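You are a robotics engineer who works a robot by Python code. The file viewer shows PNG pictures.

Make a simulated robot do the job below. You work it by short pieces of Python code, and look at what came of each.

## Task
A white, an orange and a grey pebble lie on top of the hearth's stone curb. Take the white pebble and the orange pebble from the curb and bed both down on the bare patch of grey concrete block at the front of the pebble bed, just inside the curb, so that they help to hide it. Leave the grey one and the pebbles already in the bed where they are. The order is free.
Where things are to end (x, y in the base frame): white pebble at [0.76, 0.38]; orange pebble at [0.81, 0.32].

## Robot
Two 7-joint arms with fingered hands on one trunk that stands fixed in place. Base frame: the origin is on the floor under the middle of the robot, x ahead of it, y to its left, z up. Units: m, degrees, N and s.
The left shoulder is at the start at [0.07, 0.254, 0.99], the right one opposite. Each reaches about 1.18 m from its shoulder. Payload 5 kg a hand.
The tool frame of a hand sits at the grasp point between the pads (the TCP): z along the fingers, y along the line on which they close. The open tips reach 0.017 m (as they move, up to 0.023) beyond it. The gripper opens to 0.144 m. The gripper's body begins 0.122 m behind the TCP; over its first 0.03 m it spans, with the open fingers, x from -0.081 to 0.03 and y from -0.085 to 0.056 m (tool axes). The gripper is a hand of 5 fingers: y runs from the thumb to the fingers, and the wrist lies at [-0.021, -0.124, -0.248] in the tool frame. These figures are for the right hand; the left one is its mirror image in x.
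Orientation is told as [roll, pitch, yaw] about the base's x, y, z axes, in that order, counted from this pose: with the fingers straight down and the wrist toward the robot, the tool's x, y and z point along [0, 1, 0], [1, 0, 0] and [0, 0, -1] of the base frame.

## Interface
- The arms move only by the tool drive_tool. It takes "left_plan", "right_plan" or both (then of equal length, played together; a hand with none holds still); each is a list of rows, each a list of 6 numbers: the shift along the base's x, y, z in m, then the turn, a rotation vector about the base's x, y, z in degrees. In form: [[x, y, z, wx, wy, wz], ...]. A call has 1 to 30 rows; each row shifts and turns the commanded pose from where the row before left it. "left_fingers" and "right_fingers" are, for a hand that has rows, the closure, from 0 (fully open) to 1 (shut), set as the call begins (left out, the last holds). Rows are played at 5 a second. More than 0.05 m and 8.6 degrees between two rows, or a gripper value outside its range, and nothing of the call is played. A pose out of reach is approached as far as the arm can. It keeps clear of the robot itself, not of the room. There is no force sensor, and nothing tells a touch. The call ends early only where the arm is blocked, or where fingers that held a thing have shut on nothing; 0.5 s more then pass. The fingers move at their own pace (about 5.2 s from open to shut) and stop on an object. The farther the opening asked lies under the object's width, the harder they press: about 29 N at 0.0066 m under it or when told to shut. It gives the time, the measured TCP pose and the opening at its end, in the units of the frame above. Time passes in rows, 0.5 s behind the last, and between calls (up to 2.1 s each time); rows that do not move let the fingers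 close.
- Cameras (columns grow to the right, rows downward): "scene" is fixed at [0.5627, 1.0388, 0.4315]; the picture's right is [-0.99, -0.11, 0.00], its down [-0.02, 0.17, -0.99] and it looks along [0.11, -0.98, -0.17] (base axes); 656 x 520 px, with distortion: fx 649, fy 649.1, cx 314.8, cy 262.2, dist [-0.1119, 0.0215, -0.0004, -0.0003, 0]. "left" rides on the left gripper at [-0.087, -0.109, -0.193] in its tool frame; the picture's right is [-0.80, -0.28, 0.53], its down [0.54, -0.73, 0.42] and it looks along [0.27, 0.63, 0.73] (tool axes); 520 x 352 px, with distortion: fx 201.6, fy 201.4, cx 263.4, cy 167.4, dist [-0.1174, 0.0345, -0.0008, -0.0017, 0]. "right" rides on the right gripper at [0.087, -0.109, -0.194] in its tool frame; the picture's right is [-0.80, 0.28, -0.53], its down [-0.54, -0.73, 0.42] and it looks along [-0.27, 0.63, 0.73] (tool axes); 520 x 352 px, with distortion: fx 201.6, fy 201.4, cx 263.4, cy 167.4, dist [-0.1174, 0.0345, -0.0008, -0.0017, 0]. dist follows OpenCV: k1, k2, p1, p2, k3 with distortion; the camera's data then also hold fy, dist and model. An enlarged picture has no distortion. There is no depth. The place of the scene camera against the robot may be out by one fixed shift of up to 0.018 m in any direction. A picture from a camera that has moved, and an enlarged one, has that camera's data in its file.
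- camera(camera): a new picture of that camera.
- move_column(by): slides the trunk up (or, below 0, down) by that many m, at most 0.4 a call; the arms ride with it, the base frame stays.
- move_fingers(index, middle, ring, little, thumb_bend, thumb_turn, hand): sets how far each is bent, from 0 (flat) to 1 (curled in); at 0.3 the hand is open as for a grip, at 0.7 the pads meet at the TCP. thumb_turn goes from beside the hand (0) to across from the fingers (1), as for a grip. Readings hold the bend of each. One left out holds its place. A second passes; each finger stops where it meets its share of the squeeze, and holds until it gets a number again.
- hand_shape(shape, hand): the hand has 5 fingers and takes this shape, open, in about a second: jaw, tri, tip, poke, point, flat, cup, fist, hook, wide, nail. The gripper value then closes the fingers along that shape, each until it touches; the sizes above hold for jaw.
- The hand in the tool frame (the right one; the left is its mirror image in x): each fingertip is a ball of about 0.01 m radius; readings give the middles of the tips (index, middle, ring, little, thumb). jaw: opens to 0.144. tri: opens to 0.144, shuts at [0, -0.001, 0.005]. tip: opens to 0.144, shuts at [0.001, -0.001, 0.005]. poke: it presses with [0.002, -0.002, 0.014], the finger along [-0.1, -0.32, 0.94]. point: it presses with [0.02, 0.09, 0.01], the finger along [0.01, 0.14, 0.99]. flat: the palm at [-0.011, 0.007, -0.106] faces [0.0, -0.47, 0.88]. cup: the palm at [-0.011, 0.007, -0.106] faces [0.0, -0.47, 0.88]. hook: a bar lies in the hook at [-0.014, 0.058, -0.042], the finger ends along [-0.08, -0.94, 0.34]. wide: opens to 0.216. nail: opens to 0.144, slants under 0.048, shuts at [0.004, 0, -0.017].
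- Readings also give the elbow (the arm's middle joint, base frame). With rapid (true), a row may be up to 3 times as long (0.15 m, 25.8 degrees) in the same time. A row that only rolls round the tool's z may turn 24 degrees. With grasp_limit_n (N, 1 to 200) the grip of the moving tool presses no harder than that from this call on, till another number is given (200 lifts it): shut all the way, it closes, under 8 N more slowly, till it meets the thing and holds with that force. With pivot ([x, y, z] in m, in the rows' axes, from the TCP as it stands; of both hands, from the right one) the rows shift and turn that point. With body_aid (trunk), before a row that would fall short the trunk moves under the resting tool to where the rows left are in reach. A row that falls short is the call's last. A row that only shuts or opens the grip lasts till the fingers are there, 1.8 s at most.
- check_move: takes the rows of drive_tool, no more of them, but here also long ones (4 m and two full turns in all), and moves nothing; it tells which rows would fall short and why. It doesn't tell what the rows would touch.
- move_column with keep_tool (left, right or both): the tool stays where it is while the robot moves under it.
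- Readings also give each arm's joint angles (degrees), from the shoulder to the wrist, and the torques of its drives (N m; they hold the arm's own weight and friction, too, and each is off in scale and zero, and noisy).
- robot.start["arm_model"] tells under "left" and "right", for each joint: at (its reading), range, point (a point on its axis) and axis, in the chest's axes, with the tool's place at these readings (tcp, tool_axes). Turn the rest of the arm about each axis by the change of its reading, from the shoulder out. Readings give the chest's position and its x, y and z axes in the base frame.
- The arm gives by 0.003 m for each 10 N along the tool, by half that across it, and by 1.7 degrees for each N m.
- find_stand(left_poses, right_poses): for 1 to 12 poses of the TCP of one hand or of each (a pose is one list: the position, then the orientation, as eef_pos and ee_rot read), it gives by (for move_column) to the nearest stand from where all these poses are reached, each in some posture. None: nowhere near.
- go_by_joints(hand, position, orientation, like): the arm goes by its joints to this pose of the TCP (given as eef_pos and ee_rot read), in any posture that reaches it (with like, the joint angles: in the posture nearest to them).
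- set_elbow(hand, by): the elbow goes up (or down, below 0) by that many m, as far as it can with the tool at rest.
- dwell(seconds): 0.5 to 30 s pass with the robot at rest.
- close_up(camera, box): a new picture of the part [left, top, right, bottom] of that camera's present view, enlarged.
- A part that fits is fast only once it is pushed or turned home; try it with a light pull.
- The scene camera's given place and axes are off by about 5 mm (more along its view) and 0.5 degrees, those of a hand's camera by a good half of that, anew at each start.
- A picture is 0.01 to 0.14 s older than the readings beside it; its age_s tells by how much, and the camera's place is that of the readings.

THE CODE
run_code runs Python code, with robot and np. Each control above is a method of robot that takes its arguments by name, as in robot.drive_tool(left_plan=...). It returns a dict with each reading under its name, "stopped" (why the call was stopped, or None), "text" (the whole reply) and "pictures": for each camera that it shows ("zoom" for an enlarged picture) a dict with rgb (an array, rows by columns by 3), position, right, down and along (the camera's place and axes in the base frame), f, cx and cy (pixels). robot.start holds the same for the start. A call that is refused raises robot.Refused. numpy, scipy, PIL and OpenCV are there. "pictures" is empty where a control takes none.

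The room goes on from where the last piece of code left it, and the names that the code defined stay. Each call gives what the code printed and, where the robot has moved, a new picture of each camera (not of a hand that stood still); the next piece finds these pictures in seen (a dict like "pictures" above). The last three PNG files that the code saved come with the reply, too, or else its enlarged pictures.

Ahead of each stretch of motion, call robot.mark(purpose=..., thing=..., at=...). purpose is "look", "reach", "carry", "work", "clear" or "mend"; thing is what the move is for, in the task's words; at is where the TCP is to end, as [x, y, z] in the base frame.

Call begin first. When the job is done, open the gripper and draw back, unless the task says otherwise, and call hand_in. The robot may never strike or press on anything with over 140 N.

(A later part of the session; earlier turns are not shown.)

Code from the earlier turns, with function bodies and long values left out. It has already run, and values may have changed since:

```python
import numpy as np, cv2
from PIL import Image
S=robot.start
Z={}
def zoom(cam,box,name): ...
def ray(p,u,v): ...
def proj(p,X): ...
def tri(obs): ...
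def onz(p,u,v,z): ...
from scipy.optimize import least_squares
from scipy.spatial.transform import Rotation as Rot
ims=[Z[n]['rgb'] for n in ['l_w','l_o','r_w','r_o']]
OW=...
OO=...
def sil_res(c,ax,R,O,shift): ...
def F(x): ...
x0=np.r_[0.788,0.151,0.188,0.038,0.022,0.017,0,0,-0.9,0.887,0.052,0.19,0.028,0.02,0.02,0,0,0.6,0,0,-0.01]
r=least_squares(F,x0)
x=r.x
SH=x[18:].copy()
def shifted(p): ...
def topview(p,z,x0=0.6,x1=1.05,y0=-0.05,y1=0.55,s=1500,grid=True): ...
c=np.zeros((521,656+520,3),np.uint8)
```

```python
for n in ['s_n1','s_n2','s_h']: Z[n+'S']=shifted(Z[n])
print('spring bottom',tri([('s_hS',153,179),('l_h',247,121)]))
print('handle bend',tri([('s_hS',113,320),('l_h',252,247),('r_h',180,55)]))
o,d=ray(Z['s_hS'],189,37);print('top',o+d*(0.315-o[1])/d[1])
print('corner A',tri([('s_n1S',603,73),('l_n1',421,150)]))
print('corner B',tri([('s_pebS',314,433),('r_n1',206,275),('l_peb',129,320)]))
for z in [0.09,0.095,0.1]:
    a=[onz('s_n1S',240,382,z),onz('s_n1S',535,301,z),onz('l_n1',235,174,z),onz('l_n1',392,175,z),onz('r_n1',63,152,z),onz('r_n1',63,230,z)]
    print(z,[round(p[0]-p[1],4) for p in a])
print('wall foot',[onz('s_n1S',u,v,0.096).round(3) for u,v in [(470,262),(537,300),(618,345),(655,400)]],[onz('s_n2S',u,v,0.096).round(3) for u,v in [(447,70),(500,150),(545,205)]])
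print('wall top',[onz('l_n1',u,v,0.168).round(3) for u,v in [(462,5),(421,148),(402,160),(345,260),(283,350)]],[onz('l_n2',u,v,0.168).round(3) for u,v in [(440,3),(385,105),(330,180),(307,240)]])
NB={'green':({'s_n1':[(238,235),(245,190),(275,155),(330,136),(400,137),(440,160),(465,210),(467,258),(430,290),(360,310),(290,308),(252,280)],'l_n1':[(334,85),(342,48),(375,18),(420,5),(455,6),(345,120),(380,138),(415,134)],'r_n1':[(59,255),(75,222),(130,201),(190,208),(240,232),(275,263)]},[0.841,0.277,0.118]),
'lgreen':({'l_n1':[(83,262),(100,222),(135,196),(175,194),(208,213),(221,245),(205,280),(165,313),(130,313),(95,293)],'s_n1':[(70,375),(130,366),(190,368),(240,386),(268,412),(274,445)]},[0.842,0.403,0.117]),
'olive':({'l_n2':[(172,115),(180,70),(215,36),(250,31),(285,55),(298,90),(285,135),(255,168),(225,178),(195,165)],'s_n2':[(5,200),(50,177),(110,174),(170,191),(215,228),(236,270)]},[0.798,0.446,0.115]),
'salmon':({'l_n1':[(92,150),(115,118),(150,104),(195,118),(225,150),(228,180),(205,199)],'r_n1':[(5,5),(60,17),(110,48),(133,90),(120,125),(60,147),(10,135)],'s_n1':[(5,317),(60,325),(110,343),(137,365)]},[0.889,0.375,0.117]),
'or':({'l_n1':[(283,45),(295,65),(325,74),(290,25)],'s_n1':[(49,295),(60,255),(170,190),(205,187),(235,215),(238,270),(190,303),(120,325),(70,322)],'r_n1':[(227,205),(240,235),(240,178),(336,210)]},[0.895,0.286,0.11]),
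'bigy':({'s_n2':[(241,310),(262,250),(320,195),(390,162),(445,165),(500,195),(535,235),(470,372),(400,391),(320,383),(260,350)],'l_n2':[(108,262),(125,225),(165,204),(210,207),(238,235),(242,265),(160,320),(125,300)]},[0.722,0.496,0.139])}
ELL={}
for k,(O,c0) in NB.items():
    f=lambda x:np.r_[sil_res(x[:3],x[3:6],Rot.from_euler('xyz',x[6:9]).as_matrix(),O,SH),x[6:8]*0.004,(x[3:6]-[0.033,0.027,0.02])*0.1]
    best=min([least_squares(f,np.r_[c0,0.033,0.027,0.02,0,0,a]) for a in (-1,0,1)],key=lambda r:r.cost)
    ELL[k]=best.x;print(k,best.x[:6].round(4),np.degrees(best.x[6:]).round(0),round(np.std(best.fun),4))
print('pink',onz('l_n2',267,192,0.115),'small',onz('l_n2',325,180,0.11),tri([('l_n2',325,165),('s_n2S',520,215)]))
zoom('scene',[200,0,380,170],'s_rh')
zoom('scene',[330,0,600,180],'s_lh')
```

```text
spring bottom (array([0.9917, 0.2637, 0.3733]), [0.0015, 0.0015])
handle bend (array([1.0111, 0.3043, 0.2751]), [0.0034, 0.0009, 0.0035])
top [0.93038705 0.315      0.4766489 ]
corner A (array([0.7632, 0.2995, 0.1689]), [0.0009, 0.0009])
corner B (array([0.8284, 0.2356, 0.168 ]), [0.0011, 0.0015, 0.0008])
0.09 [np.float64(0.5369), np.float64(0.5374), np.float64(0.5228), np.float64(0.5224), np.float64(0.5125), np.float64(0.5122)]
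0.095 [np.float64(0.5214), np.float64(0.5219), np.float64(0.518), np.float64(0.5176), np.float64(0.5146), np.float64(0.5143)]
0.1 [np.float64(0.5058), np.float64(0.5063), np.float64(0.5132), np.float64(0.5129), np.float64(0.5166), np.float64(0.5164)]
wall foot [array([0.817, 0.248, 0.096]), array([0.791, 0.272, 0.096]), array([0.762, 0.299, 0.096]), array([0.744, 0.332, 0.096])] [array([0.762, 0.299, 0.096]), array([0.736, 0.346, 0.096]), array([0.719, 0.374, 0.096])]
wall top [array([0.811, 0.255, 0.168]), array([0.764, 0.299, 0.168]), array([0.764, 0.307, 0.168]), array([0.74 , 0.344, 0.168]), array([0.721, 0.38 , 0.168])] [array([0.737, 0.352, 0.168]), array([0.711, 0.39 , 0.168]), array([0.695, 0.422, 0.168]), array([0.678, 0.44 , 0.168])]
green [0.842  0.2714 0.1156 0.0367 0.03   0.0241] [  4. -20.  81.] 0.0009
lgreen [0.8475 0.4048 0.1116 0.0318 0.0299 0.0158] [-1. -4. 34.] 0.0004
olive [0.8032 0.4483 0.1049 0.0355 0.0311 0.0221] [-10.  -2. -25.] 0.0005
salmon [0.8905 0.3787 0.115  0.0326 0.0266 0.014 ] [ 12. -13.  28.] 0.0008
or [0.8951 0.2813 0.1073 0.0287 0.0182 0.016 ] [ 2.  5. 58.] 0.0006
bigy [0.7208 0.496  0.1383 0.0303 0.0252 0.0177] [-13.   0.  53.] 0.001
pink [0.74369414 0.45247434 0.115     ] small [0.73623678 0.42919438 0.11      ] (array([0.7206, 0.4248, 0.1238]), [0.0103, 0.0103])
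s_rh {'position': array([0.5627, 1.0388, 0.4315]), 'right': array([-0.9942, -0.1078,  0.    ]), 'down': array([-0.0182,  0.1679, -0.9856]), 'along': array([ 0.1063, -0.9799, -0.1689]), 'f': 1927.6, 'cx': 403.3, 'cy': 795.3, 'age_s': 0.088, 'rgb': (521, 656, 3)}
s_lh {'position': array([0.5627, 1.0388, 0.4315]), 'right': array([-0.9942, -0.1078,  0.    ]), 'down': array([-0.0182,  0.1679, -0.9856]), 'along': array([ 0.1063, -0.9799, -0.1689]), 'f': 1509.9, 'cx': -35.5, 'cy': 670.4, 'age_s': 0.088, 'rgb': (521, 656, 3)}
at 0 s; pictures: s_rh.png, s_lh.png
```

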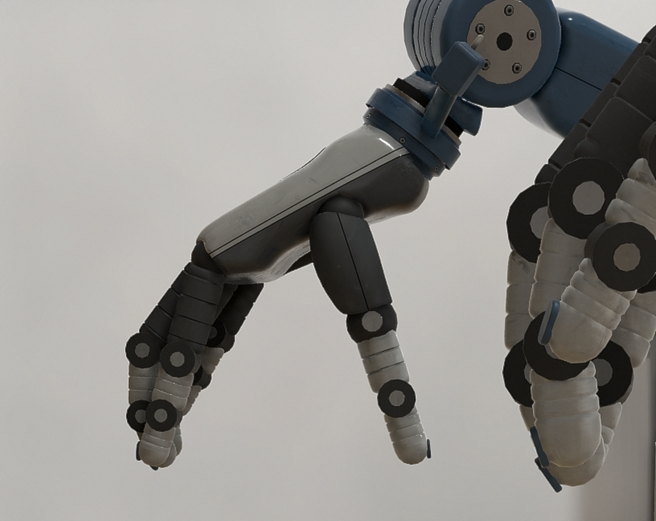

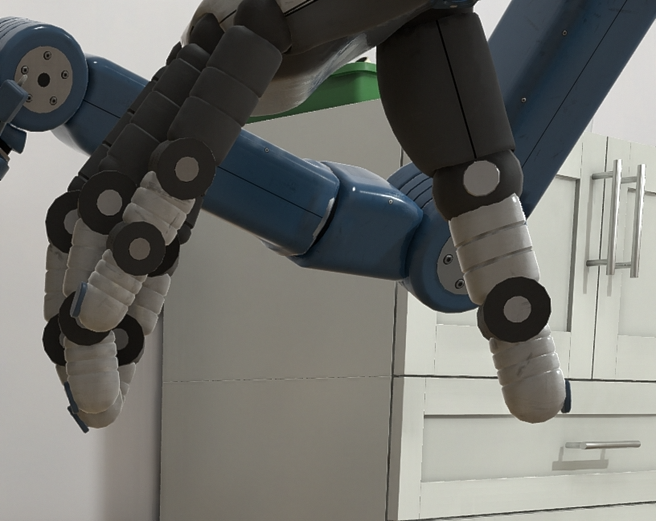

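```python
def fib(n):
    i=np.arange(n)+.5;z=1-2*i/n;ph=i*np.pi*(3-5**.5);r=np.sqrt(1-z*z);return np.stack([r*np.cos(ph),r*np.sin(ph),z],1)
U=fib(3000)
def egg(x):
    e=x[11];P=U/(np.abs(U)**e).sum(1,keepdims=True)**(1/e)
    P=P*np.stack([np.ones(len(P)),1+x[9]*P[:,0],1+x[10]*P[:,0]],1)*x[3:6]
    return P@Rot.from_euler('xyz',x[6:9]).as_matrix().T+x[:3]
from scipy.interpolate import splprep,splev
A=np.linspace(0,2*np.pi,24,endpoint=False);D=np.stack([np.cos(A),np.sin(A)])
def supp(pts):
    p=np.array(pts+[pts[0]],float);t,_=splprep(p.T,s=0,per=1);return (np.array(splev(np.linspace(0,1,300),t)).T@D).max(0)
def fitegg(O,x0):
    sp={n:supp(p) for n,p in O.items()}
    def f(x):
        P=egg(x);out=[]
        for i,n in enumerate(O):
            p=shifted(Z[n]) if n[0]=='s' else Z[n]
            k=((x[:3]-p['position'])@p['along'])/p['f']
            out+=list(((proj(p,P)@D).max(0)-sp[n])*k+x[12+2*i:14+2*i]@D)
        return np.r_[out,x[12:]*0.5,x[6:8]*0.001,x[9:11]*0.002,(x[11]-2.2)*0.001]
    r=least_squares(f,np.r_[x0,0,0,2.2,np.zeros(6)],x_scale=np.r_[[.01]*6,[.3]*6,[.01]*6]);print(r.x.round(4),np.degrees(r.x[6:9]).round(1),np.std(r.fun));return r.x
EW=fitegg(OW,x[:9]);EO=fitegg(OO,x[9:18])
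for E in (EW,EO):
    P=egg(E);print('z',P[:,2].min().round(4),P[:,2].max().round(4))
    print([(a,round(float(np.ptp(P[:,:2]@[np.cos(np.radians(a)),np.sin(np.radians(a))])),4)) for a in range(-90,90,10)])
R0=np.array([[0,1,0],[1,0,0],[0,0,-1]],float).T
def Rof(rpy): return Rot.from_euler('xyz',rpy,degrees=True)
def seg(p0,r0,p1,r1): return list(np.array(p1)-p0)+list(np.degrees((Rof(r1)*Rof(r0).inv()).as_rotvec()))
W=[(S['left_eef_pos'],S['left_ee_rot']),([.791,.151,.26],[0,0,52]),([.791,.151,.19],[0,0,52]),([.791,.151,.25],[0,0,52]),([.768,.38,.25],[0,0,-30]),([.768,.38,.118],[0,0,-30]),([.768,.38,.25],[0,0,-30]),([.888,.052,.26],[0,0,-61]),([.888,.052,.19],[0,0,-61]),([.888,.052,.25],[0,0,-61]),([.811,.33,.25],[0,0,12]),([.811,.33,.12],[0,0,12])]
rows=[[float(v) for v in seg(*W[i],*W[i+1])] for i in range(len(W)-1)]
print(robot.check_move(left_plan=rows)['text'])
```

```text
[ 7.8950e-01  1.5210e-01  1.8610e-01  3.5300e-02  2.4000e-02  1.8400e-02
  2.8320e-01 -1.2010e-01 -7.0510e-01  1.8410e-01  1.3070e-01  2.0495e+00
  0.0000e+00  6.0000e-04  2.0000e-04 -8.0000e-04  6.0000e-04 -6.0000e-04] [ 16.2  -6.9 -40.4] 0.0007256152242789662
[ 8.8680e-01  5.2600e-02  1.9050e-01  2.8800e-02  2.2000e-02  2.0500e-02
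 -5.3650e-01 -4.2980e-01  4.6330e-01 -8.3000e-02  2.9570e-01  2.0859e+00
  1.2000e-03  6.0000e-04  1.7000e-03 -1.7000e-03  1.0000e-04  1.7000e-03] [-30.7 -24.6  26.5] 0.0005442275428200001
z 0.1672 0.2061
[(-90, 0.0588), (-80, 0.0627), (-70, 0.066), (-60, 0.0684), (-50, 0.0699), (-40, 0.0702), (-30, 0.0696), (-20, 0.068), (-10, 0.0653), (0, 0.0619), (10, 0.058), (20, 0.0541), (30, 0.0508), (40, 0.0488), (50, 0.0482), (60, 0.0491), (70, 0.0514), (80, 0.0548)]
z 0.169 0.2152
[(-90, 0.0471), (-80, 0.0453), (-70, 0.044), (-60, 0.0437), (-50, 0.0446), (-40, 0.0461), (-30, 0.048), (-20, 0.05), (-10, 0.0519), (0, 0.0535), (10, 0.0547), (20, 0.0556), (30, 0.0558), (40, 0.0554), (50, 0.0544), (60, 0.0529), (70, 0.0511), (80, 0.0491)]
left hand would fall short: row 7, 8, 9 (row 7: the arm is stretched; short by 0.02 m and 2.0 degrees; another posture of the arm reaches the last pose; with body_aid the robot looks for a place from which the rows are in reach)
left fingertips at the last pose, as now bent (base frame): [[0.892, 0.338, 0.116], [0.888, 0.363, 0.115], [0.884, 0.385, 0.121], [0.876, 0.406, 0.148], [0.73, 0.312, 0.118]]
at 0 s; pictures: scene
```

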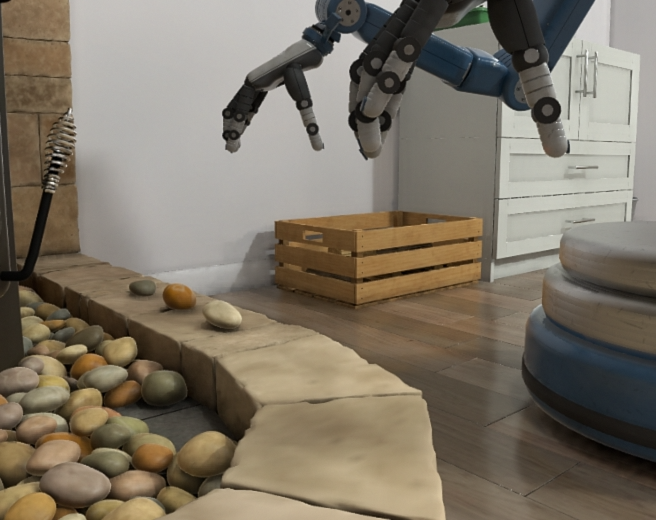

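```python
for yo in [(0,0,-61),(0,0,-50),(0,0,-40),(-8,-5,-58),(8,-5,-58)]:
    r=robot.find_stand(left_poses=[[.791,.151,.187,0,0,50],[.768,.38,.116,0,0,-30],[.887,.052,.19,*yo],[.811,.33,.118,0,0,12]])
    print(yo,r['text'], Rof(yo).apply([0,0,-1]).round(2))
    print(robot.check_move(left_plan=[[float(v) for v in seg(S['left_eef_pos'],S['left_ee_rot'],[.887,.052,.19],yo)]])['text'].split('\n')[0])
```

```text
(0, 0, -61) by: None [ 0.  0. -1.]
left hand would fall short: row 1 (row 1: the arm is stretched; short by 0.053 m and 5.0 degrees; no clear posture reaches the last pose from here; with body_aid the robot looks for a place from which the rows are in reach)
(0, 0, -50) by: None [ 0.  0. -1.]
left hand would fall short: row 1 (row 1: the arm is stretched; short by 0.036 m and 3.0 degrees; no clear posture reaches the last pose from here; with body_aid the robot looks for a place from which the rows are in reach)
(0, 0, -40) by: None [ 0.  0. -1.]
left hand would fall short: row 1 (row 1: the arm is stretched; short by 0.024 m and 2.0 degrees; the last pose is in reach with the trunk moved by -0.05 m; with body_aid the robot looks for a place from which the rows are in reach)
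(-8, -5, -58) by: None [-0.07 -0.15 -0.99]
left hand would fall short: row 1 (row 1: the arm is stretched; short by 0.069 m and 7.0 degrees; no clear posture reaches the last pose from here; with body_aid the robot looks for a place from which the rows are in reach)
(8, -5, -58) by: None [ 0.16  0.   -0.99]
left hand would fall short: row 1 (row 1: the arm is stretched; short by 0.022 m and 2.0 degrees; the last pose is in reach with the trunk moved by -0.05 m; with body_aid the robot looks for a place from which the rows are in reach)
at 0 s; pictures: scene
```

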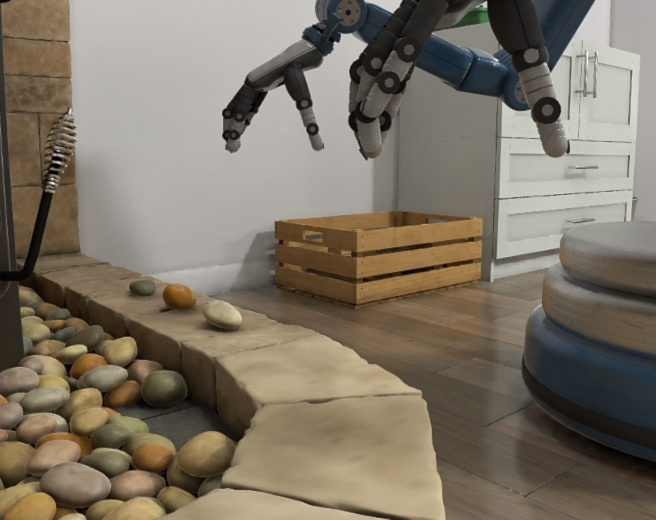

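```python
AM=S['arm_model']
def fk(h,q):
    m=AM[h];R=np.eye(3);t=np.zeros(3);pts=[]
    for i in range(7):
        p=np.array(m['point'][i]);a=np.array(m['axis'][i]);pts.append(R@p+t)
        Ri=Rot.from_rotvec(a*np.radians(q[i]-m['at'][i])).as_matrix()
        t=t+R@(p-Ri@p);R=R@Ri
    return R@np.array(m['tcp'])+t,R@np.array(m['tool_axes']).T,np.array(pts)
for q4 in [2,10,20,30,40,50,60]:
    q=list(AM['left']['at']);q[3]=q4;P=fk('left',q)[2];print(q4,np.linalg.norm(P[5]-P[1]).round(4))
def wd(p,r,h='left',dz=0):
    s=1 if h=='left' else -1
    w=np.array(p)+Rof(r).as_matrix()@R0@[0.021*s,-0.124,-0.248]
    return round(float(np.linalg.norm(w-[0.07,0.254*s,0.99+dz])),3)
for p,r in [([.791,.151,.187],[0,0,50]),([.768,.38,.116],[0,0,-30]),([.811,.33,.118],[0,0,12]),([.887,.052,.19],[0,0,-60]),([.887,.052,.19],[0,0,-50]),([.887,.052,.19],[0,0,-40]),([.887,.052,.19],[8,0,-55]),([.887,.052,.19],[12,0,-55]),([.887,.052,.19],[0,0,28])]:
    print(p,r,wd(p,r),wd(p,r,dz=-.08),wd(p,r,'right',-.08),robot.find_stand(left_poses=[p+r])['text'])
```

```text
2 0.9011
10 0.9027
20 0.8985
30 0.8876
40 0.8698
50 0.8455
60 0.8148
[0.791, 0.151, 0.187] [0, 0, 50] 0.856 0.807 0.864 by: 0.0
[0.768, 0.38, 0.116] [0, 0, -30] 0.892 0.838 1.046 by: None
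[0.811, 0.33, 0.118] [0, 0, 12] 0.879 0.824 0.987 by: None
[0.887, 0.052, 0.19] [0, 0, -60] 0.954 0.91 0.963 by: None
[0.887, 0.052, 0.19] [0, 0, -50] 0.939 0.894 0.945 by: None
[0.887, 0.052, 0.19] [0, 0, -40] 0.926 0.88 0.928 by: None
[0.887, 0.052, 0.19] [8, 0, -55] 0.925 0.88 0.927 by: None
[0.887, 0.052, 0.19] [12, 0, -55] 0.916 0.87 0.915 by: None
[0.887, 0.052, 0.19] [0, 0, 28] 0.922 0.876 0.889 by: None
at 0 s; pictures: scene
```

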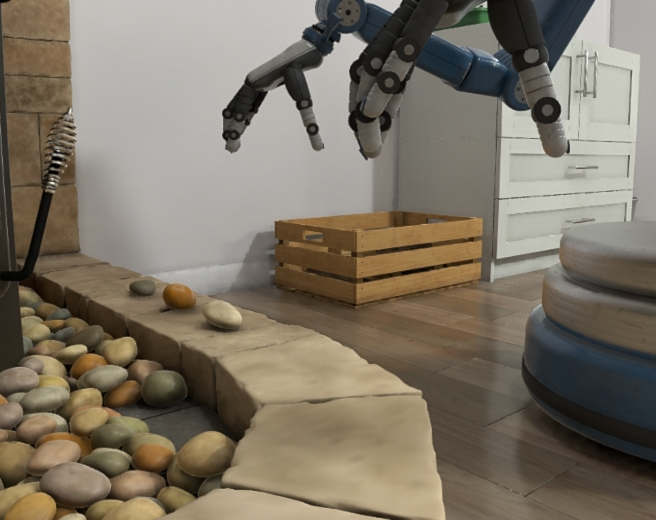

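```python
robot.mark(purpose='reach',thing='white pebble',at=[0.791,0.151,0.19])
r=robot.move_column(by=-0.08);print(r['stopped'],r['left_eef_pos'],r['chest position'])
r=robot.hand_shape(shape='tri',hand='left');print(r['text'])
CUR=[np.array(r['left_eef_pos']),Rof(r['left_ee_rot'])]
def mkrows(P,Rs):
    rows=[];p,R=CUR
    for q,Q in zip(P,Rs):
        rows.append([float(v) for v in list(q-p)+list(np.degrees((Q*R.inv()).as_rotvec()))]);p,R=q,Q
    return rows
def bez(ctrl,rpy,n,r0=0.0,r1=1.0):
    from math import comb
    C=np.array([CUR[0]]+[np.array(c,float) for c in ctrl]);m=len(C)-1
    tt=np.linspace(0,1,400);B=sum(comb(m,i)*((1-tt)**(m-i)*tt**i)[:,None]*C[i] for i in range(m+1))
    L=np.r_[0,np.cumsum(np.linalg.norm(np.diff(B,axis=0),axis=1))+1e-9];L/=L[-1]
    t=np.arange(1,n+1)/n;s=t*t*(3-2*t)
    P=np.stack([np.interp(s,L,B[:,k]) for k in range(3)],1)
    w=(Rof(rpy)*CUR[1].inv()).as_rotvec();u=np.clip((t-r0)/(r1-r0),0,1);u=u*u*(3-2*u)
    return P,[Rot.from_rotvec(w*a)*CUR[1] for a in u]
def go(ctrl,rpy,n,r0=0.0,r1=1.0,**kw):
    global last
    P,Rs=bez(ctrl,rpy,n,r0,r1);rows=mkrows(P,Rs)
    last=robot.drive_tool(left_plan=rows,**kw);CUR[:]=[P[-1],Rs[-1]]
    show(last);return last
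def show(r):
    print({k:r[k] for k in r if k.startswith('left') or k in('stopped','t','chest position')})
go([[0.66,0.27,0.36],[0.785,0.145,0.33],[0.79,0.151,0.255]],[0,0,50],16,left_fingers=0.45)
```

```text
None [0.4894, 0.4621, 0.3596] [0.004, 0.0019, 0.9081]
t: 2.4
left_eef_pos: [0.4893, 0.4623, 0.3594]
left_ee_rot: [-0.1, 0.2, 0.0]
left_finger_gap: 0.1421
left_shape: tri
left_bend: [0.31, 0.3, 0.93, 0.93, 0.31, 0.97]
left_fingertips: [[-0.0118, 0.0819, 0.0054], [0.0128, 0.0817, 0.0059], [0.0366, -0.0099, -0.0753], [0.0517, -0.0124, -0.081], [-0.0003, -0.0836, 0.0029]]
left_joint angles: [-30.2, 50.5, 8.2, 125.2, 31.2, -55.3, 26.9]
left_joint torques: [10.63, 16.66, 10.82, 13.51, -1.16, 1.63, 0.21]
left_elbow: [-0.0474, 0.6197, 0.6375]
right_eef_pos: [0.7621, -0.1743, 0.3658]
right_ee_rot: [-0.1, 0.1, 0.1]
right_finger_gap: 0.1434
right_shape: jaw
right_bend: [0.3, 0.3, 0.3, 0.3, 0.3, 0.97]
right_fingertips: [[0.0095, 0.0815, 0.0052], [-0.0158, 0.0823, 0.0059], [-0.0394, 0.0825, 0.0003], [-0.061, 0.08, -0.0265], [0.0003, -0.0831, 0.0032]]
right_joint angles: [22.3, 19.9, -28.1, 98.6, 10.1, -76.1, 30.1]
right_joint torques: [35.67, 2.02, 8.7, 18.66, -1.04, 2.27, 0.04]
right_elbow: [0.2683, -0.3934, 0.5109]
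trunk travel left (down, up): [-0.007, 0.933]
chest position: [0.0041, 0.0019, 0.908]
chest axes: [[1.0, 0.0, -0.0035], [0.0, 1.0, -0.0014], [0.0035, 0.0014, 1.0]]
{'stopped': None, 't': 6.8, 'left_eef_pos': [0.7893, 0.1493, 0.2557], 'left_ee_rot': [0.2, -0.3, 50.1], 'left_finger_gap': 0.0789, 'left_shape': 'tri', 'left_bend': [0.48, 0.48, 0.95, 0.96, 0.48, 1.0], 'left_fingertips': [[-0.0132, 0.0491, 0.006], [0.0138, 0.0493, 0.0049], [0.0362, -0.0102, -0.0785], [0.05, -0.013, -0.0877], [0.0003, -0.0502, 0.0045]], 'left_joint angles': [27.3, 5.2, -33.7, 73.6, -18.1, -87.5, 79.9], 'left_joint torques': [41.83, -0.85, 4.54, 17.76, -2.96, 0.37, 0.22], 'left_elbow': [0.3094, 0.2766, 0.5064], "left joints allow a turn about the tool's z of": [170.0, -70.0], 'chest position': [0.0044, -0.0001, 0.9101]}
at 7 s; pictures: scene, right, left
```

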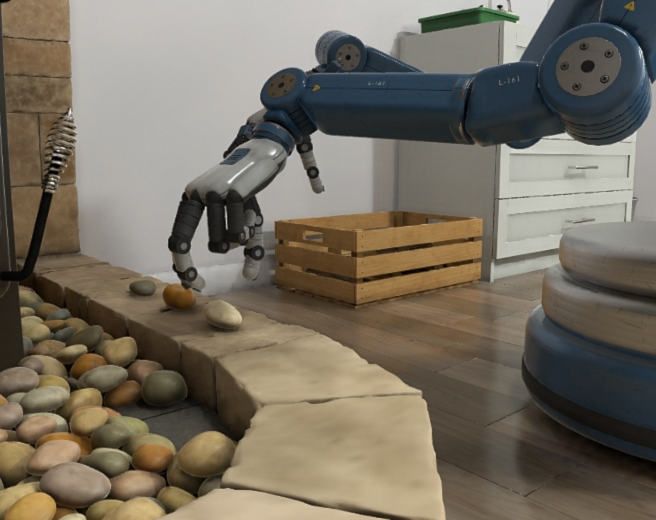

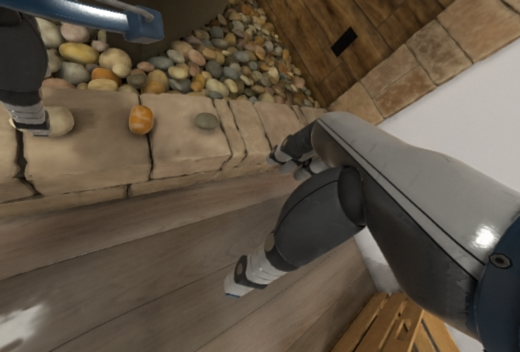

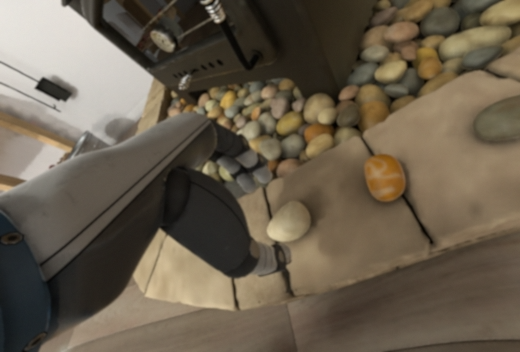

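```python
def tips(r): return np.array(r['left_fingertips'])@(Rof(r['left_ee_rot']).as_matrix()@R0).T+r['left_eef_pos']
def overlay(n,Es,r=None):
    p=shifted(Z[n]) if n[0]=='s' else Z[n];im=np.ascontiguousarray(p['rgb']).copy()
    for E in Es:
        P=egg(E) if np.ndim(E)==1 else E
        cv2.polylines(im,[cv2.convexHull(proj(p,P).round().astype(np.int32))],True,(0,255,0),1)
    if r:
        for t in tips(r)[[0,1,4]]:
            cv2.polylines(im,[cv2.convexHull(proj(p,t+0.01*U).round().astype(np.int32))],True,(255,0,0),1)
    Image.fromarray(im).save(n+'.png');return im
zoom('left',[220,130,420,290],'l2');overlay('l2',[EW,EO],last)
zoom('scene',[140,170,300,340],'s2');overlay('s2',[EW,EO],last)
zoom('right',[0,70,170,170],'r2');overlay('r2',[EW,EO],last);
```

```text
l2 {'position': array([0.7853, 0.0082, 0.4467]), 'right': array([ 0.4286, -0.7269, -0.5367]), 'down': array([-0.8816, -0.2067, -0.4244]), 'along': array([ 0.1976,  0.655 , -0.7293]), 'f': 404.5, 'cx': 131.3, 'cy': 80.5, 'age_s': 0.023, 'rgb': (353, 520, 3)}
s2 {'position': array([0.5627, 1.0388, 0.4315]), 'right': array([-0.9942, -0.1078,  0.    ]), 'down': array([-0.0182,  0.1679, -0.9856]), 'along': array([ 0.1063, -0.9799, -0.1689]), 'f': 1969.4, 'cx': 618.2, 'cy': 282.5, 'age_s': 0.048, 'rgb': (521, 656, 3)}
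r2 {'position': array([ 0.654 , -0.0883,  0.5584]), 'right': array([ 0.2869, -0.7958,  0.5333]), 'down': array([-0.7261, -0.5438, -0.4208]), 'along': array([ 0.6249, -0.2666, -0.7338]), 'f': 542.2, 'cx': 777.0, 'cy': 315.7, 'age_s': 0.026, 'rgb': (353, 520, 3)}
at 7 s; pictures: l2.png, s2.png, r2.png
```

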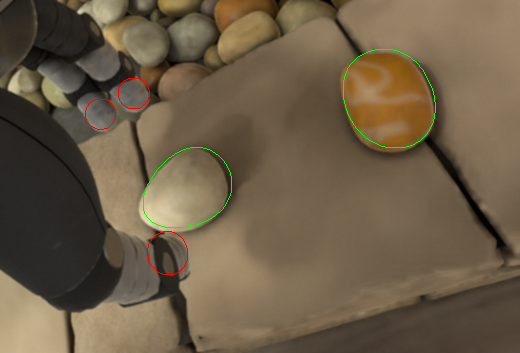

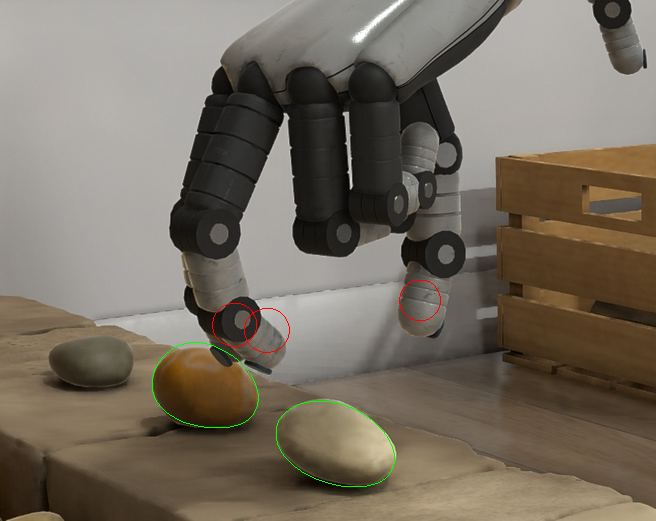

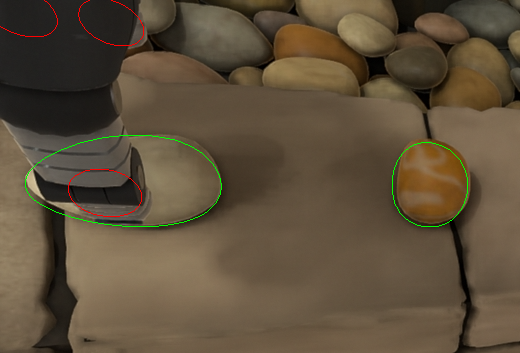

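```python
def tipsh(r,h): return np.array(r[h+'_fingertips'])@(Rof(r[h+'_ee_rot']).as_matrix()@R0).T+r[h+'_eef_pos']
ims=[]
for n in ['s_rh','s_lh']:
    im=np.ascontiguousarray(Z[n]['rgb']).copy()
    for p,c in [(Z[n],(0,0,255)),(shifted(Z[n]),(255,0,0))]:
        for h in ['left','right']:
            for t in tipsh(S,h):
                cv2.polylines(im,[cv2.convexHull(proj(p,t+0.01*U).round().astype(np.int32))],True,c,1)
    ims.append(im)
zoom('scene',[160,235,275,335],'s3');
zoom('left',[220,135,330,290],'l3');zoom('left',[330,120,450,260],'l4')
Image.fromarray(np.hstack(ims)).save('a.png')
Image.fromarray(np.hstack([Z['l3']['rgb'],Z['l4']['rgb']])).save('b.png')
overlay('s3',[],last);
```

```text
s3 {'position': array([0.5627, 1.0388, 0.4315]), 'right': array([-0.9942, -0.1078,  0.    ]), 'down': array([-0.0182,  0.1679, -0.9856]), 'along': array([ 0.1063, -0.9799, -0.1689]), 'f': 3354.9, 'cx': 834.1, 'cy': 141.6, 'age_s': 0.048, 'rgb': (521, 656, 3)}
l3 {'position': array([0.7853, 0.0082, 0.4467]), 'right': array([ 0.4286, -0.7269, -0.5367]), 'down': array([-0.8816, -0.2067, -0.4244]), 'along': array([ 0.1976,  0.655 , -0.7293]), 'f': 436.5, 'cx': 232.5, 'cy': 71.3, 'age_s': 0.023, 'rgb': (353, 520, 3)}
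l4 {'position': array([0.7853, 0.0082, 0.4467]), 'right': array([ 0.4286, -0.7269, -0.5367]), 'down': array([-0.8816, -0.2067, -0.4244]), 'along': array([ 0.1976,  0.655 , -0.7293]), 'f': 458.8, 'cx': -53.4, 'cy': 118.3, 'age_s': 0.023, 'rgb': (353, 520, 3)}
at 7 s; pictures: a.png, b.png, s3.png
```

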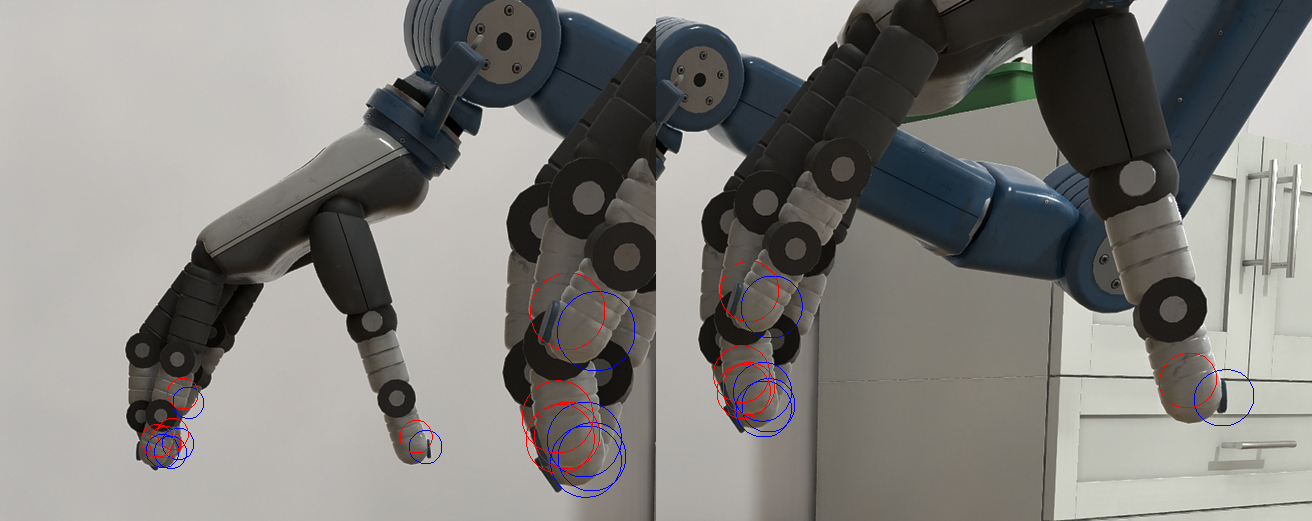

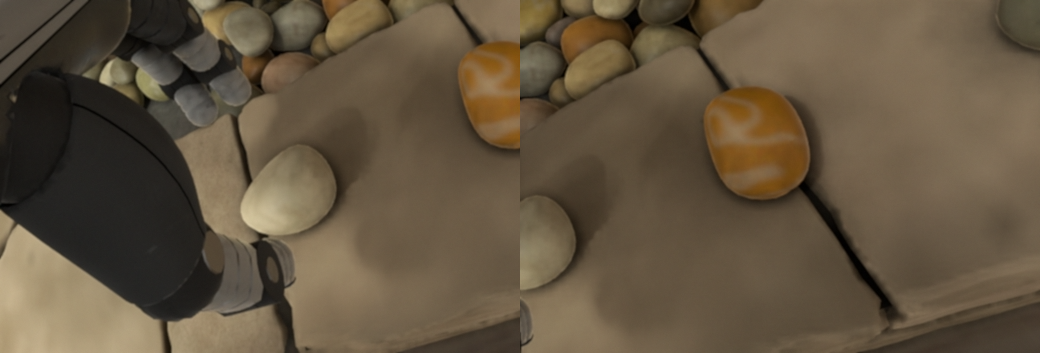

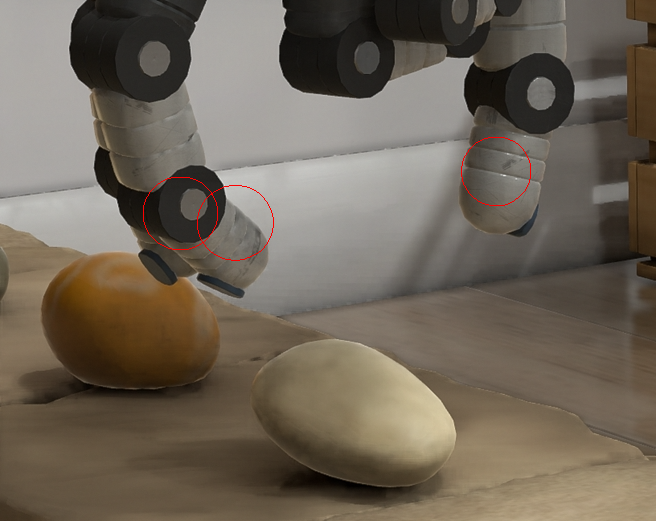

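```python
OW['l3']=[(300,144),(320,152),(333,170),(337,190),(332,208),(315,225),(290,234),(265,235),(247,225),(240,208),(247,189),(262,170),(280,152)]
OO['l4']=[(184,115),(192,97),(215,88),(245,86),(265,96),(280,118),(289,145),(289,170),(280,187),(260,197),(235,200),(212,191),(196,168),(186,140)]
OO['r2']=[(398,185),(400,160),(410,145),(428,139),(450,145),(465,162),(470,185),(465,207),(450,219),(432,222),(412,217),(400,203)]
R1=last
PF={'A':[('s_n1',603,73),('l_n1',421,150)],'spot':[('s_n1',606,28),('l_n1',483,75)],'B':[('s_peb',314,433),('r_n1',203,273),('l_peb',129,320),('l3',235,117)],'C':[('s_patch',556,214),('l_patch',203,299)],
'D':[('s_peb',83,329),('l_peb',173,191),('r_peb2',405,88),('l4',176,49),('r2',422,106)],'grey':[('s_peb',145,197),('l_peb',288,68),('r_peb',448,191)]}
PF0={k:tri(v)[0] for k,v in PF.items()}
FT=[('s_rh',411,445,tipsh(S,'right')[4]),('s_lh',533,390,tipsh(S,'left')[4]),('s3',500,197,tips(R1)[4]),('s3',232,250,tips(R1)[1]),('l3',233,89,tips(R1)[0]),('l3',199,109,tips(R1)[1])]
def corr(p,c):
    q=dict(p);M=np.stack([p['right'],p['down'],p['along']],1)
    q['position']=p['position']+M@c[:3];M=M@Rot.from_rotvec(c[3:]).as_matrix()
    q['right'],q['down'],q['along']=M.T;return q
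spW={n:supp(p) for n,p in OW.items()};spO={n:supp(p) for n,p in OO.items()}
def BA(x):
    C={'s':x[0:6],'l':x[6:12],'r':x[12:18]};out=[];cache={}
    def cam(n):
        if n not in cache:cache[n]=corr(Z[n],C[n[0]])
        return cache[n]
    for E,sp in((x[18:30],spW),(x[30:42],spO)):
        P=egg(E)
        for n in sp:
            p=cam(n);k=((E[:3]-p['position'])@p['along'])/p['f']
            out+=list(((proj(p,P)@D).max(0)-sp[n])*k/0.003)
        out+=list(E[6:8]/1)+list(E[9:11]/.5)+[(E[11]-2.2)/.5]
    for i,(k,v) in enumerate(PF.items()):
        X=x[43+3*i:46+3*i]
        for n,u,w in v:
            o,d=ray(cam(n),u,w);out+=list(np.cross(X-o,d)/(0.001 if k=='spot' else 0.002))
    for n,u,w,T in FT:
        o,d=ray(cam(n),u,w);out+=list(np.cross(T+[0,0,x[42]]-o,d)/0.0015)
    out+=list(x[0:3]/0.011)+list(x[3:6]/0.007)+list(x[6:9]/.0025)+list(x[9:12]/.004)+list(x[12:15]/.0025)+list(x[15:18]/.004)+[x[42]/0.003]
    return np.array(out)
xb=np.r_[np.zeros(18),EW[:12],EO[:12],0,np.concatenate(list(PF0.values()))]
rb=least_squares(BA,xb,x_scale='jac',max_nfev=40);xb=rb.x
CC={'s':xb[0:6],'l':xb[6:12],'r':xb[12:18]}
print(rb.cost,{k:(v[:3].round(4),np.degrees(v[3:]).round(2)) for k,v in CC.items()},xb[42])
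EW2,EO2=xb[18:30],xb[30:42]
for E in(EW2,EO2):
    P=egg(E);print(E.round(4),np.degrees(E[6:9]).round(0),P[:,2].min(),P[:,2].max())
    print([(a,round(float(np.ptp(P[:,:2]@[np.cos(np.radians(a)),np.sin(np.radians(a))])),4)) for a in range(-90,90,10)])
print(dict(zip(PF,xb[43:].reshape(-1,3).round(4))))
cam=lambda n:corr(Z[n],CC[n[0]])
for z in [0.095,0.1,0.105]:
    a=[onz(cam('s_n1'),240,382,z),onz(cam('s_n1'),535,301,z),onz(cam('l_n1'),235,174,z),onz(cam('l_n1'),392,175,z),onz(cam('r_n1'),63,152,z),onz(cam('r_n1'),63,230,z)]
    print(z,[round(float(p[0]-p[1]),4) for p in a])
```

```text
18.07729016066745 {'s': (array([ 0.0037,  0.0065, -0.0156]), array([0.08, 0.15, 0.31])), 'l': (array([ 0.0008, -0.0017, -0.0015]), array([ 0.17,  0.03, -0.21])), 'r': (array([-0.0008,  0.0003, -0.0001]), array([-0.08,  0.02,  0.03]))} -0.0011746122585877036
[ 0.7884  0.15    0.1916  0.0351  0.0239  0.018   0.2735 -0.1257 -0.6924
  0.196   0.1517  2.0762] [ 16.  -7. -40.] 0.17302313627404464 0.21149161425989735
[(-90, 0.0584), (-80, 0.0622), (-70, 0.0655), (-60, 0.0679), (-50, 0.0694), (-40, 0.0698), (-30, 0.0692), (-20, 0.0677), (-10, 0.0653), (0, 0.062), (10, 0.0582), (20, 0.0543), (30, 0.051), (40, 0.0488), (50, 0.0481), (60, 0.0489), (70, 0.0511), (80, 0.0545)]
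[ 0.8859  0.0506  0.1955  0.0286  0.0214  0.0198 -0.6062 -0.4049  0.4867
 -0.1025  0.3     2.2081] [-35. -23.  28.] 0.17377467625483878 0.21990604396172544
[(-90, 0.0475), (-80, 0.0454), (-70, 0.0437), (-60, 0.0431), (-50, 0.0441), (-40, 0.0459), (-30, 0.0481), (-20, 0.0502), (-10, 0.0521), (0, 0.0536), (10, 0.0548), (20, 0.0557), (30, 0.0561), (40, 0.0558), (50, 0.0549), (60, 0.0535), (70, 0.0518), (80, 0.0497)]
{'A': array([0.7634, 0.2965, 0.1739]), 'spot': array([0.7721, 0.2646, 0.1767]), 'B': array([0.8271, 0.2325, 0.1729]), 'C': array([0.6771, 0.4359, 0.1713]), 'D': array([0.9531, 0.1055, 0.1719]), 'grey': array([ 0.9867, -0.0484,  0.1871])}
0.095 [0.5439, 0.5432, 0.5259, 0.5257, 0.5146, 0.5142]
0.1 [0.5283, 0.5276, 0.5211, 0.5209, 0.5167, 0.5163]
0.105 [0.5126, 0.5119, 0.5163, 0.5161, 0.5187, 0.5184]
at 7 s; pictures: none, as the robot has not moved
```

```python
def overlay(n,Es,r=None):
    p=cam(n);im=np.ascontiguousarray(p['rgb']).copy()
    for E in Es:
        P=egg(E) if np.ndim(E)==1 else E
        cv2.polylines(im,[cv2.convexHull(proj(p,P).round().astype(np.int32))],True,(0,255,0),1)
    if r:
        for t in tips(r)[[0,1,4]]:
            cv2.polylines(im,[cv2.convexHull(proj(p,t+0.01*U).round().astype(np.int32))],True,(255,0,0),1)
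    Image.fromarray(im).save(n+'.png');return im
def zoom(c,box,name):
    Z[name]=robot.close_up(camera=c,box=box)['pictures']['zoom'];Image.fromarray(Z[name]['rgb']).save(name+'.png')
robot.mark(purpose='reach',thing='white pebble',at=[0.7915,0.148,0.195])
go([[0.792,0.1485,0.1945]],[0,0,50],6)
last=robot.drive_tool(left_plan=[[0]*6],left_fingers=1.0,grasp_limit_n=14);show(last)
zoom('left',[220,130,360,290],'l5');overlay('l5',[EW2],last)
zoom('scene',[160,250,280,350],'s5');overlay('s5',[EW2],last);
```

```text
{'stopped': None, 't': 8.2, 'left_eef_pos': [0.7927, 0.1477, 0.1948], 'left_ee_rot': [0.2, -0.2, 50.1], 'left_finger_gap': 0.0789, 'left_shape': 'tri', 'left_bend': [0.48, 0.48, 0.95, 0.96, 0.48, 1.0], 'left_fingertips': [[-0.0124, 0.0497, 0.0065], [0.0138, 0.0493, 0.0049], [0.0362, -0.0102, -0.0785], [0.05, -0.013, -0.0877], [0.0003, -0.0502, 0.0045]], 'left_joint angles': [27.9, 3.8, -35.1, 64.4, -18.7, -80.3, 83.9], 'left_joint torques': [39.9, -1.04, 4.02, 16.85, -2.65, 0.26, 0.27], 'left_elbow': [0.3116, 0.2652, 0.5081], "left joints allow a turn about the tool's z of": [150.0, -50.0], 'chest position': [0.0042, -0.0002, 0.91]}
{'stopped': None, 't': 11.7, 'left_eef_pos': [0.793, 0.1462, 0.1963], 'left_ee_rot': [0.0, -0.1, 50.0], 'left_finger_gap': 0.0001, 'left_shape': 'tri', 'left_bend': [0.7, 0.71, 0.95, 0.96, 0.7, 1.0], 'left_fingertips': [[-0.0121, 0.006, 0.0062], [0.0126, 0.0062, 0.0062], [0.0362, -0.0102, -0.0785], [0.05, -0.013, -0.0877], [-0.0003, -0.0118, 0.0043]], 'left_joint angles': [27.8, 3.9, -35.0, 64.5, -18.5, -80.3, 83.8], 'left_joint torques': [39.31, -0.09, 3.99, 15.12, -3.15, 0.2, 0.28], 'left_elbow': [0.3116, 0.2652, 0.5081], "left joints allow a turn about the tool's z of": [150.0, -50.0], 'chest position': [0.0041, -0.0002, 0.9099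]}
at 12 s; pictures: scene, left, l5.png, s5.png
```

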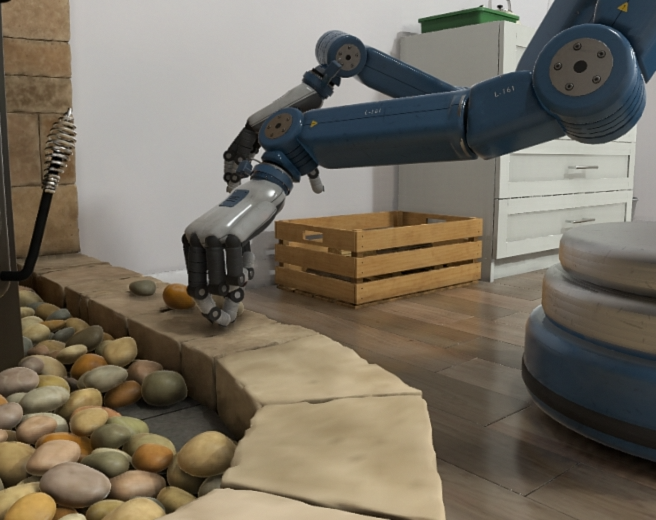

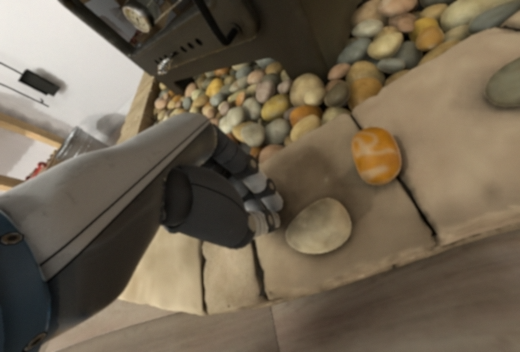

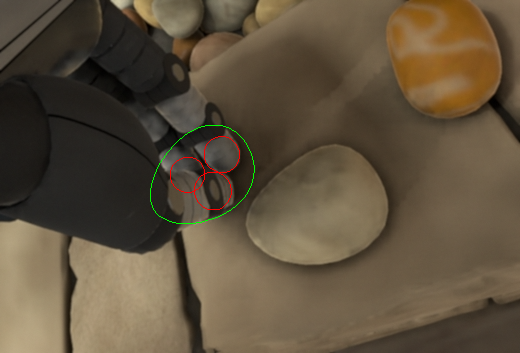

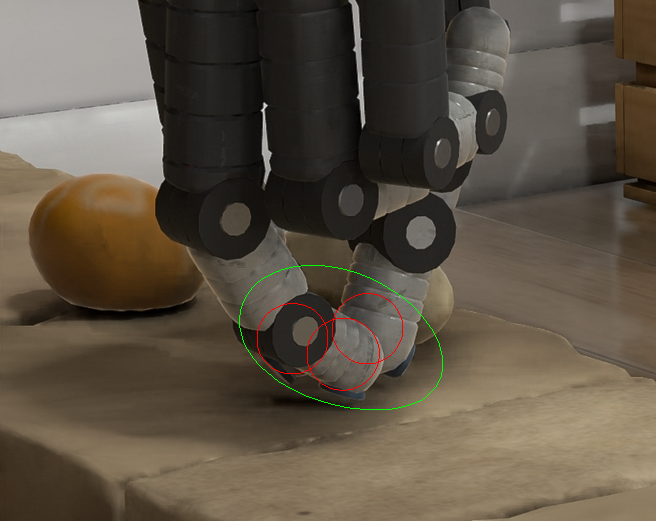

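```python
R2=last
zoom('left',[270,180,370,270],'l6');zoom('left',[335,115,415,195],'l7')
zoom('right',[0,70,170,170],'r6');zoom('right',[35,105,125,160],'r7')
zoom('scene',[195,290,255,340],'s6')
Image.fromarray(np.vstack([np.hstack([Z['l6']['rgb'],overlay('l7',[EO2])]),np.hstack([overlay('r6',[EO2,EW2]),Z['r7']['rgb']])])).save('b.png')
Image.fromarray(Z['s6']['rgb']).save('a.png')
print(last['text'])
```

```text
t: 11.7
left_eef_pos: [0.793, 0.1462, 0.1963]
left_ee_rot: [0.0, -0.1, 50.0]
left_finger_gap: 0.0001
left_shape: tri
left_bend: [0.7, 0.71, 0.95, 0.96, 0.7, 1.0]
left_fingertips: [[-0.0121, 0.006, 0.0062], [0.0126, 0.0062, 0.0062], [0.0362, -0.0102, -0.0785], [0.05, -0.013, -0.0877], [-0.0003, -0.0118, 0.0043]]
left_joint angles: [27.8, 3.9, -35.0, 64.5, -18.5, -80.3, 83.8]
left_joint torques: [39.31, -0.09, 3.99, 15.12, -3.15, 0.2, 0.28]
left_elbow: [0.3116, 0.2652, 0.5081]
right_eef_pos: [0.7623, -0.175, 0.3656]
right_ee_rot: [0.0, 0.1, 0.1]
right_finger_gap: 0.1434
right_shape: jaw
right_bend: [0.3, 0.3, 0.3, 0.3, 0.3, 0.97]
right_fingertips: [[0.0095, 0.0815, 0.0052], [-0.0158, 0.0823, 0.0059], [-0.0394, 0.0825, 0.0003], [-0.061, 0.08, -0.0265], [0.0003, -0.0831, 0.0032]]
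right_joint angles: [22.3, 19.9, -28.1, 98.8, 10.1, -76.3, 30.2]
right_joint torques: [36.37, 3.3, 9.14, 18.88, -1.08, 2.35, -0.03]
right_elbow: [0.2665, -0.3971, 0.5118]
left joints allow a turn about the tool's z of: [150.0, -50.0]
trunk travel left (down, up): [-0.007, 0.933]
chest position: [0.0041, -0.0002, 0.9099]
chest axes: [[1.0, 0.0, -0.005], [0.0, 1.0, 0.0007], [0.005, -0.0007, 1.0]]
at 12 s; pictures: r6.png, b.png, a.png
```

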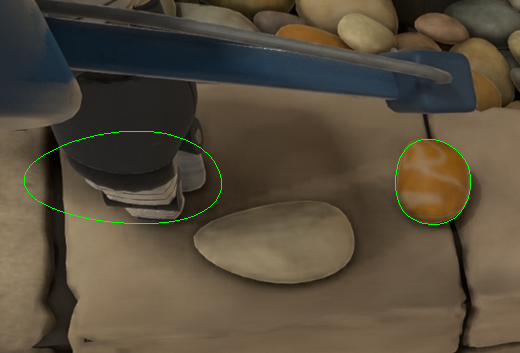

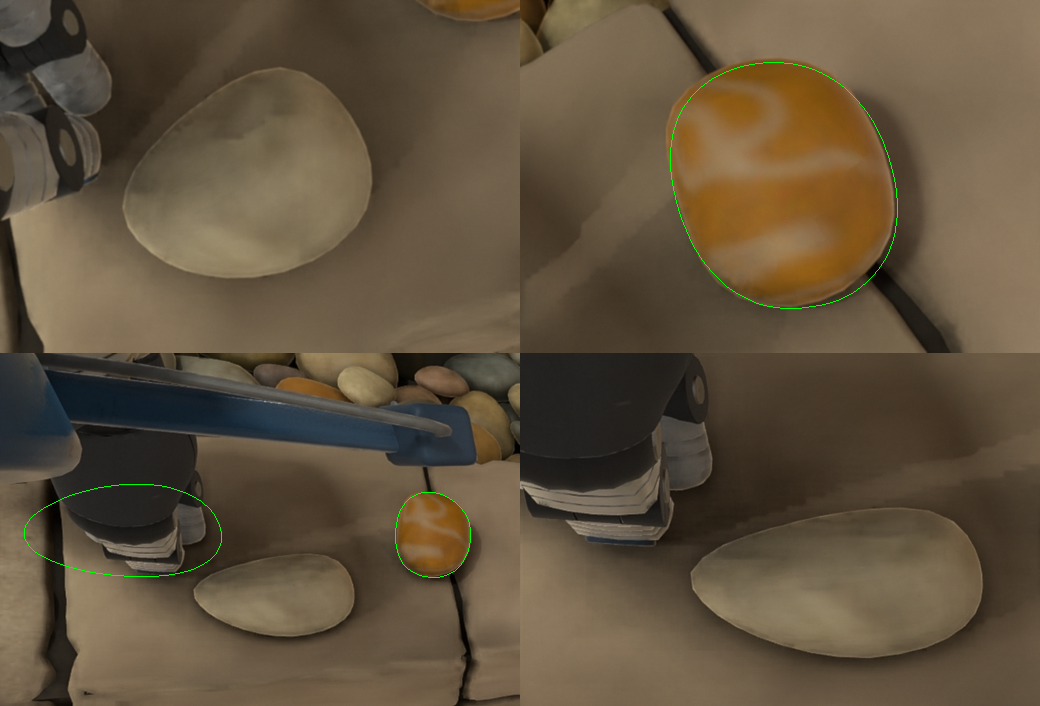

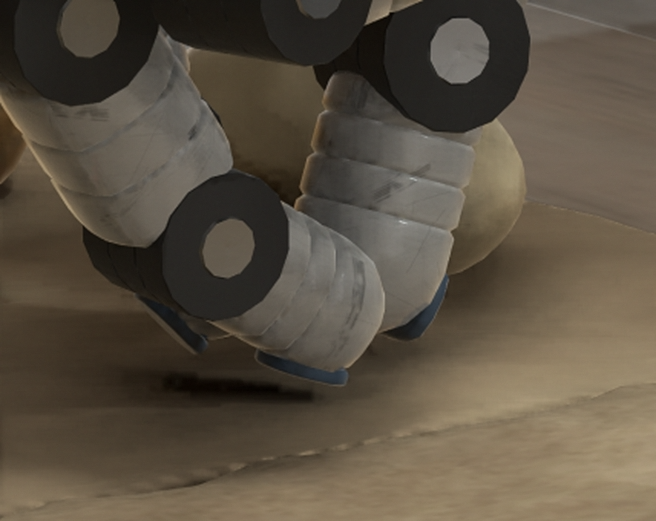

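```python
OW2={'l6':[(280,67),(305,73),(335,96),(358,128),(371,165),(370,200),(358,228),(335,250),(295,271),(245,279),(195,275),(155,257),(128,228),(123,205),(133,172),(165,135),(205,99),(245,75)],
'r7':[(171,223),(185,206),(225,184),(290,165),(350,156),(400,155),(430,166),(452,190),(463,228),(459,255),(440,280),(400,298),(350,305),(300,301),(250,287),(205,263),(178,241)]}
sp2={n:supp(p) for n,p in OW2.items()}
def f(y):
    P=egg(y);out=[]
    for n in sp2:
        p=cam(n);k=((y[:3]-p['position'])@p['along'])/p['f']
        out+=list(((proj(p,P)@D).max(0)-sp2[n])*k/0.001)
    out+=[(proj(cam('s6'),P)[:,0].max()-526)*0.13,(P[:,2].min()-0.173)/0.002]
    return np.r_[out,(y[3:6]-EW2[3:6])/0.0005,(y[9:12]-EW2[9:12])/0.05]
for roll in (-0.3,0.3):
    y0=EW2.copy();y0[:3]=[0.805,0.09,0.191];y0[6]=roll
    rr=least_squares(f,y0,x_scale='jac');EW3=rr.x;print(rr.cost,EW3.round(4),np.degrees(EW3[6:9]).round(1),egg(EW3)[:,2].min(),egg(EW3)[:,2].max())
a=np.hstack([overlay('l6',[EW3]),overlay('r7',[EW3])]);Image.fromarray(a).save('a.png')
def tv(n,z,c,h=0.06,s=4000,pts=()):
    im=topview(cam(n),z,c[0]-h,c[0]+h,c[1]-h,c[1]+h,s)
    for t in pts: cv2.circle(im,(int((c[1]+h-t[1])*s),int((c[0]+h-t[0])*s)),int(0.0105*s),(255,0,0),1)
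    return im
def tipxy(c,yaw,g):
    return np.array([[-0.0125,g/2+.0105,0],[0.0132,g/2+.0105,0],[0,-g/2-.0105,0]])@(Rof([0,0,yaw]).as_matrix()@R0).T+[c[0],c[1],0]
T=tipxy([0.7927,0.1477],50,0.048)
Image.fromarray(np.vstack([np.hstack([tv('l3',0.1916,EW2,pts=T),tv('r_w',0.1916,EW2,pts=T)]),np.hstack([tv('l6',EW3[2],EW3),tv('r7',EW3[2],EW3)])])).save('b.png')
```

```text
23.866290065183975 [ 0.799   0.0812  0.1917  0.0343  0.0239  0.018   0.1872  0.0131 -0.7338
  0.2404  0.1608  2.0811] [ 10.7   0.7 -42. ] 0.17298558025153069 0.21018877785307838
24.108044348384453 [ 0.799   0.0813  0.1917  0.0344  0.024   0.0181  0.0865 -0.0233 -0.7543
  0.2434  0.1621  2.0906] [  5.   -1.3 -43.2] 0.173466387408323 0.21031143207773595
Traceback (most recent call last):
  File "code17", line 23, in <module>
    Image.fromarray(np.vstack([np.hstack([tv('l3',0.1916,EW2,pts=T),tv('r_w',0.1916,EW2,pts=T)]),np.hstack([tv('l6',EW3[2],EW3),tv('r7',EW3[2],EW3)])])).save('b.png')
                    ~~~~~~~~~^^^^^^^^^^^^^^^^^^^^^^^^^^^^^^^^^^^^^^^^^^^^^^^^^^^^^^^^^^^^^^^^^^^^^^^^^^^^^^^^^^^^^^^^^^^^^^^^^^^^^^^^^^^^^^^^^^^^^^^^^^
ValueError: all the input array dimensions except for the concatenation axis must match exactly, but along dimension 1, the array at index 0 has size 960 and the array at index 1 has size 958
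at 12 s; pictures: l6.png, r7.png, a.png
```

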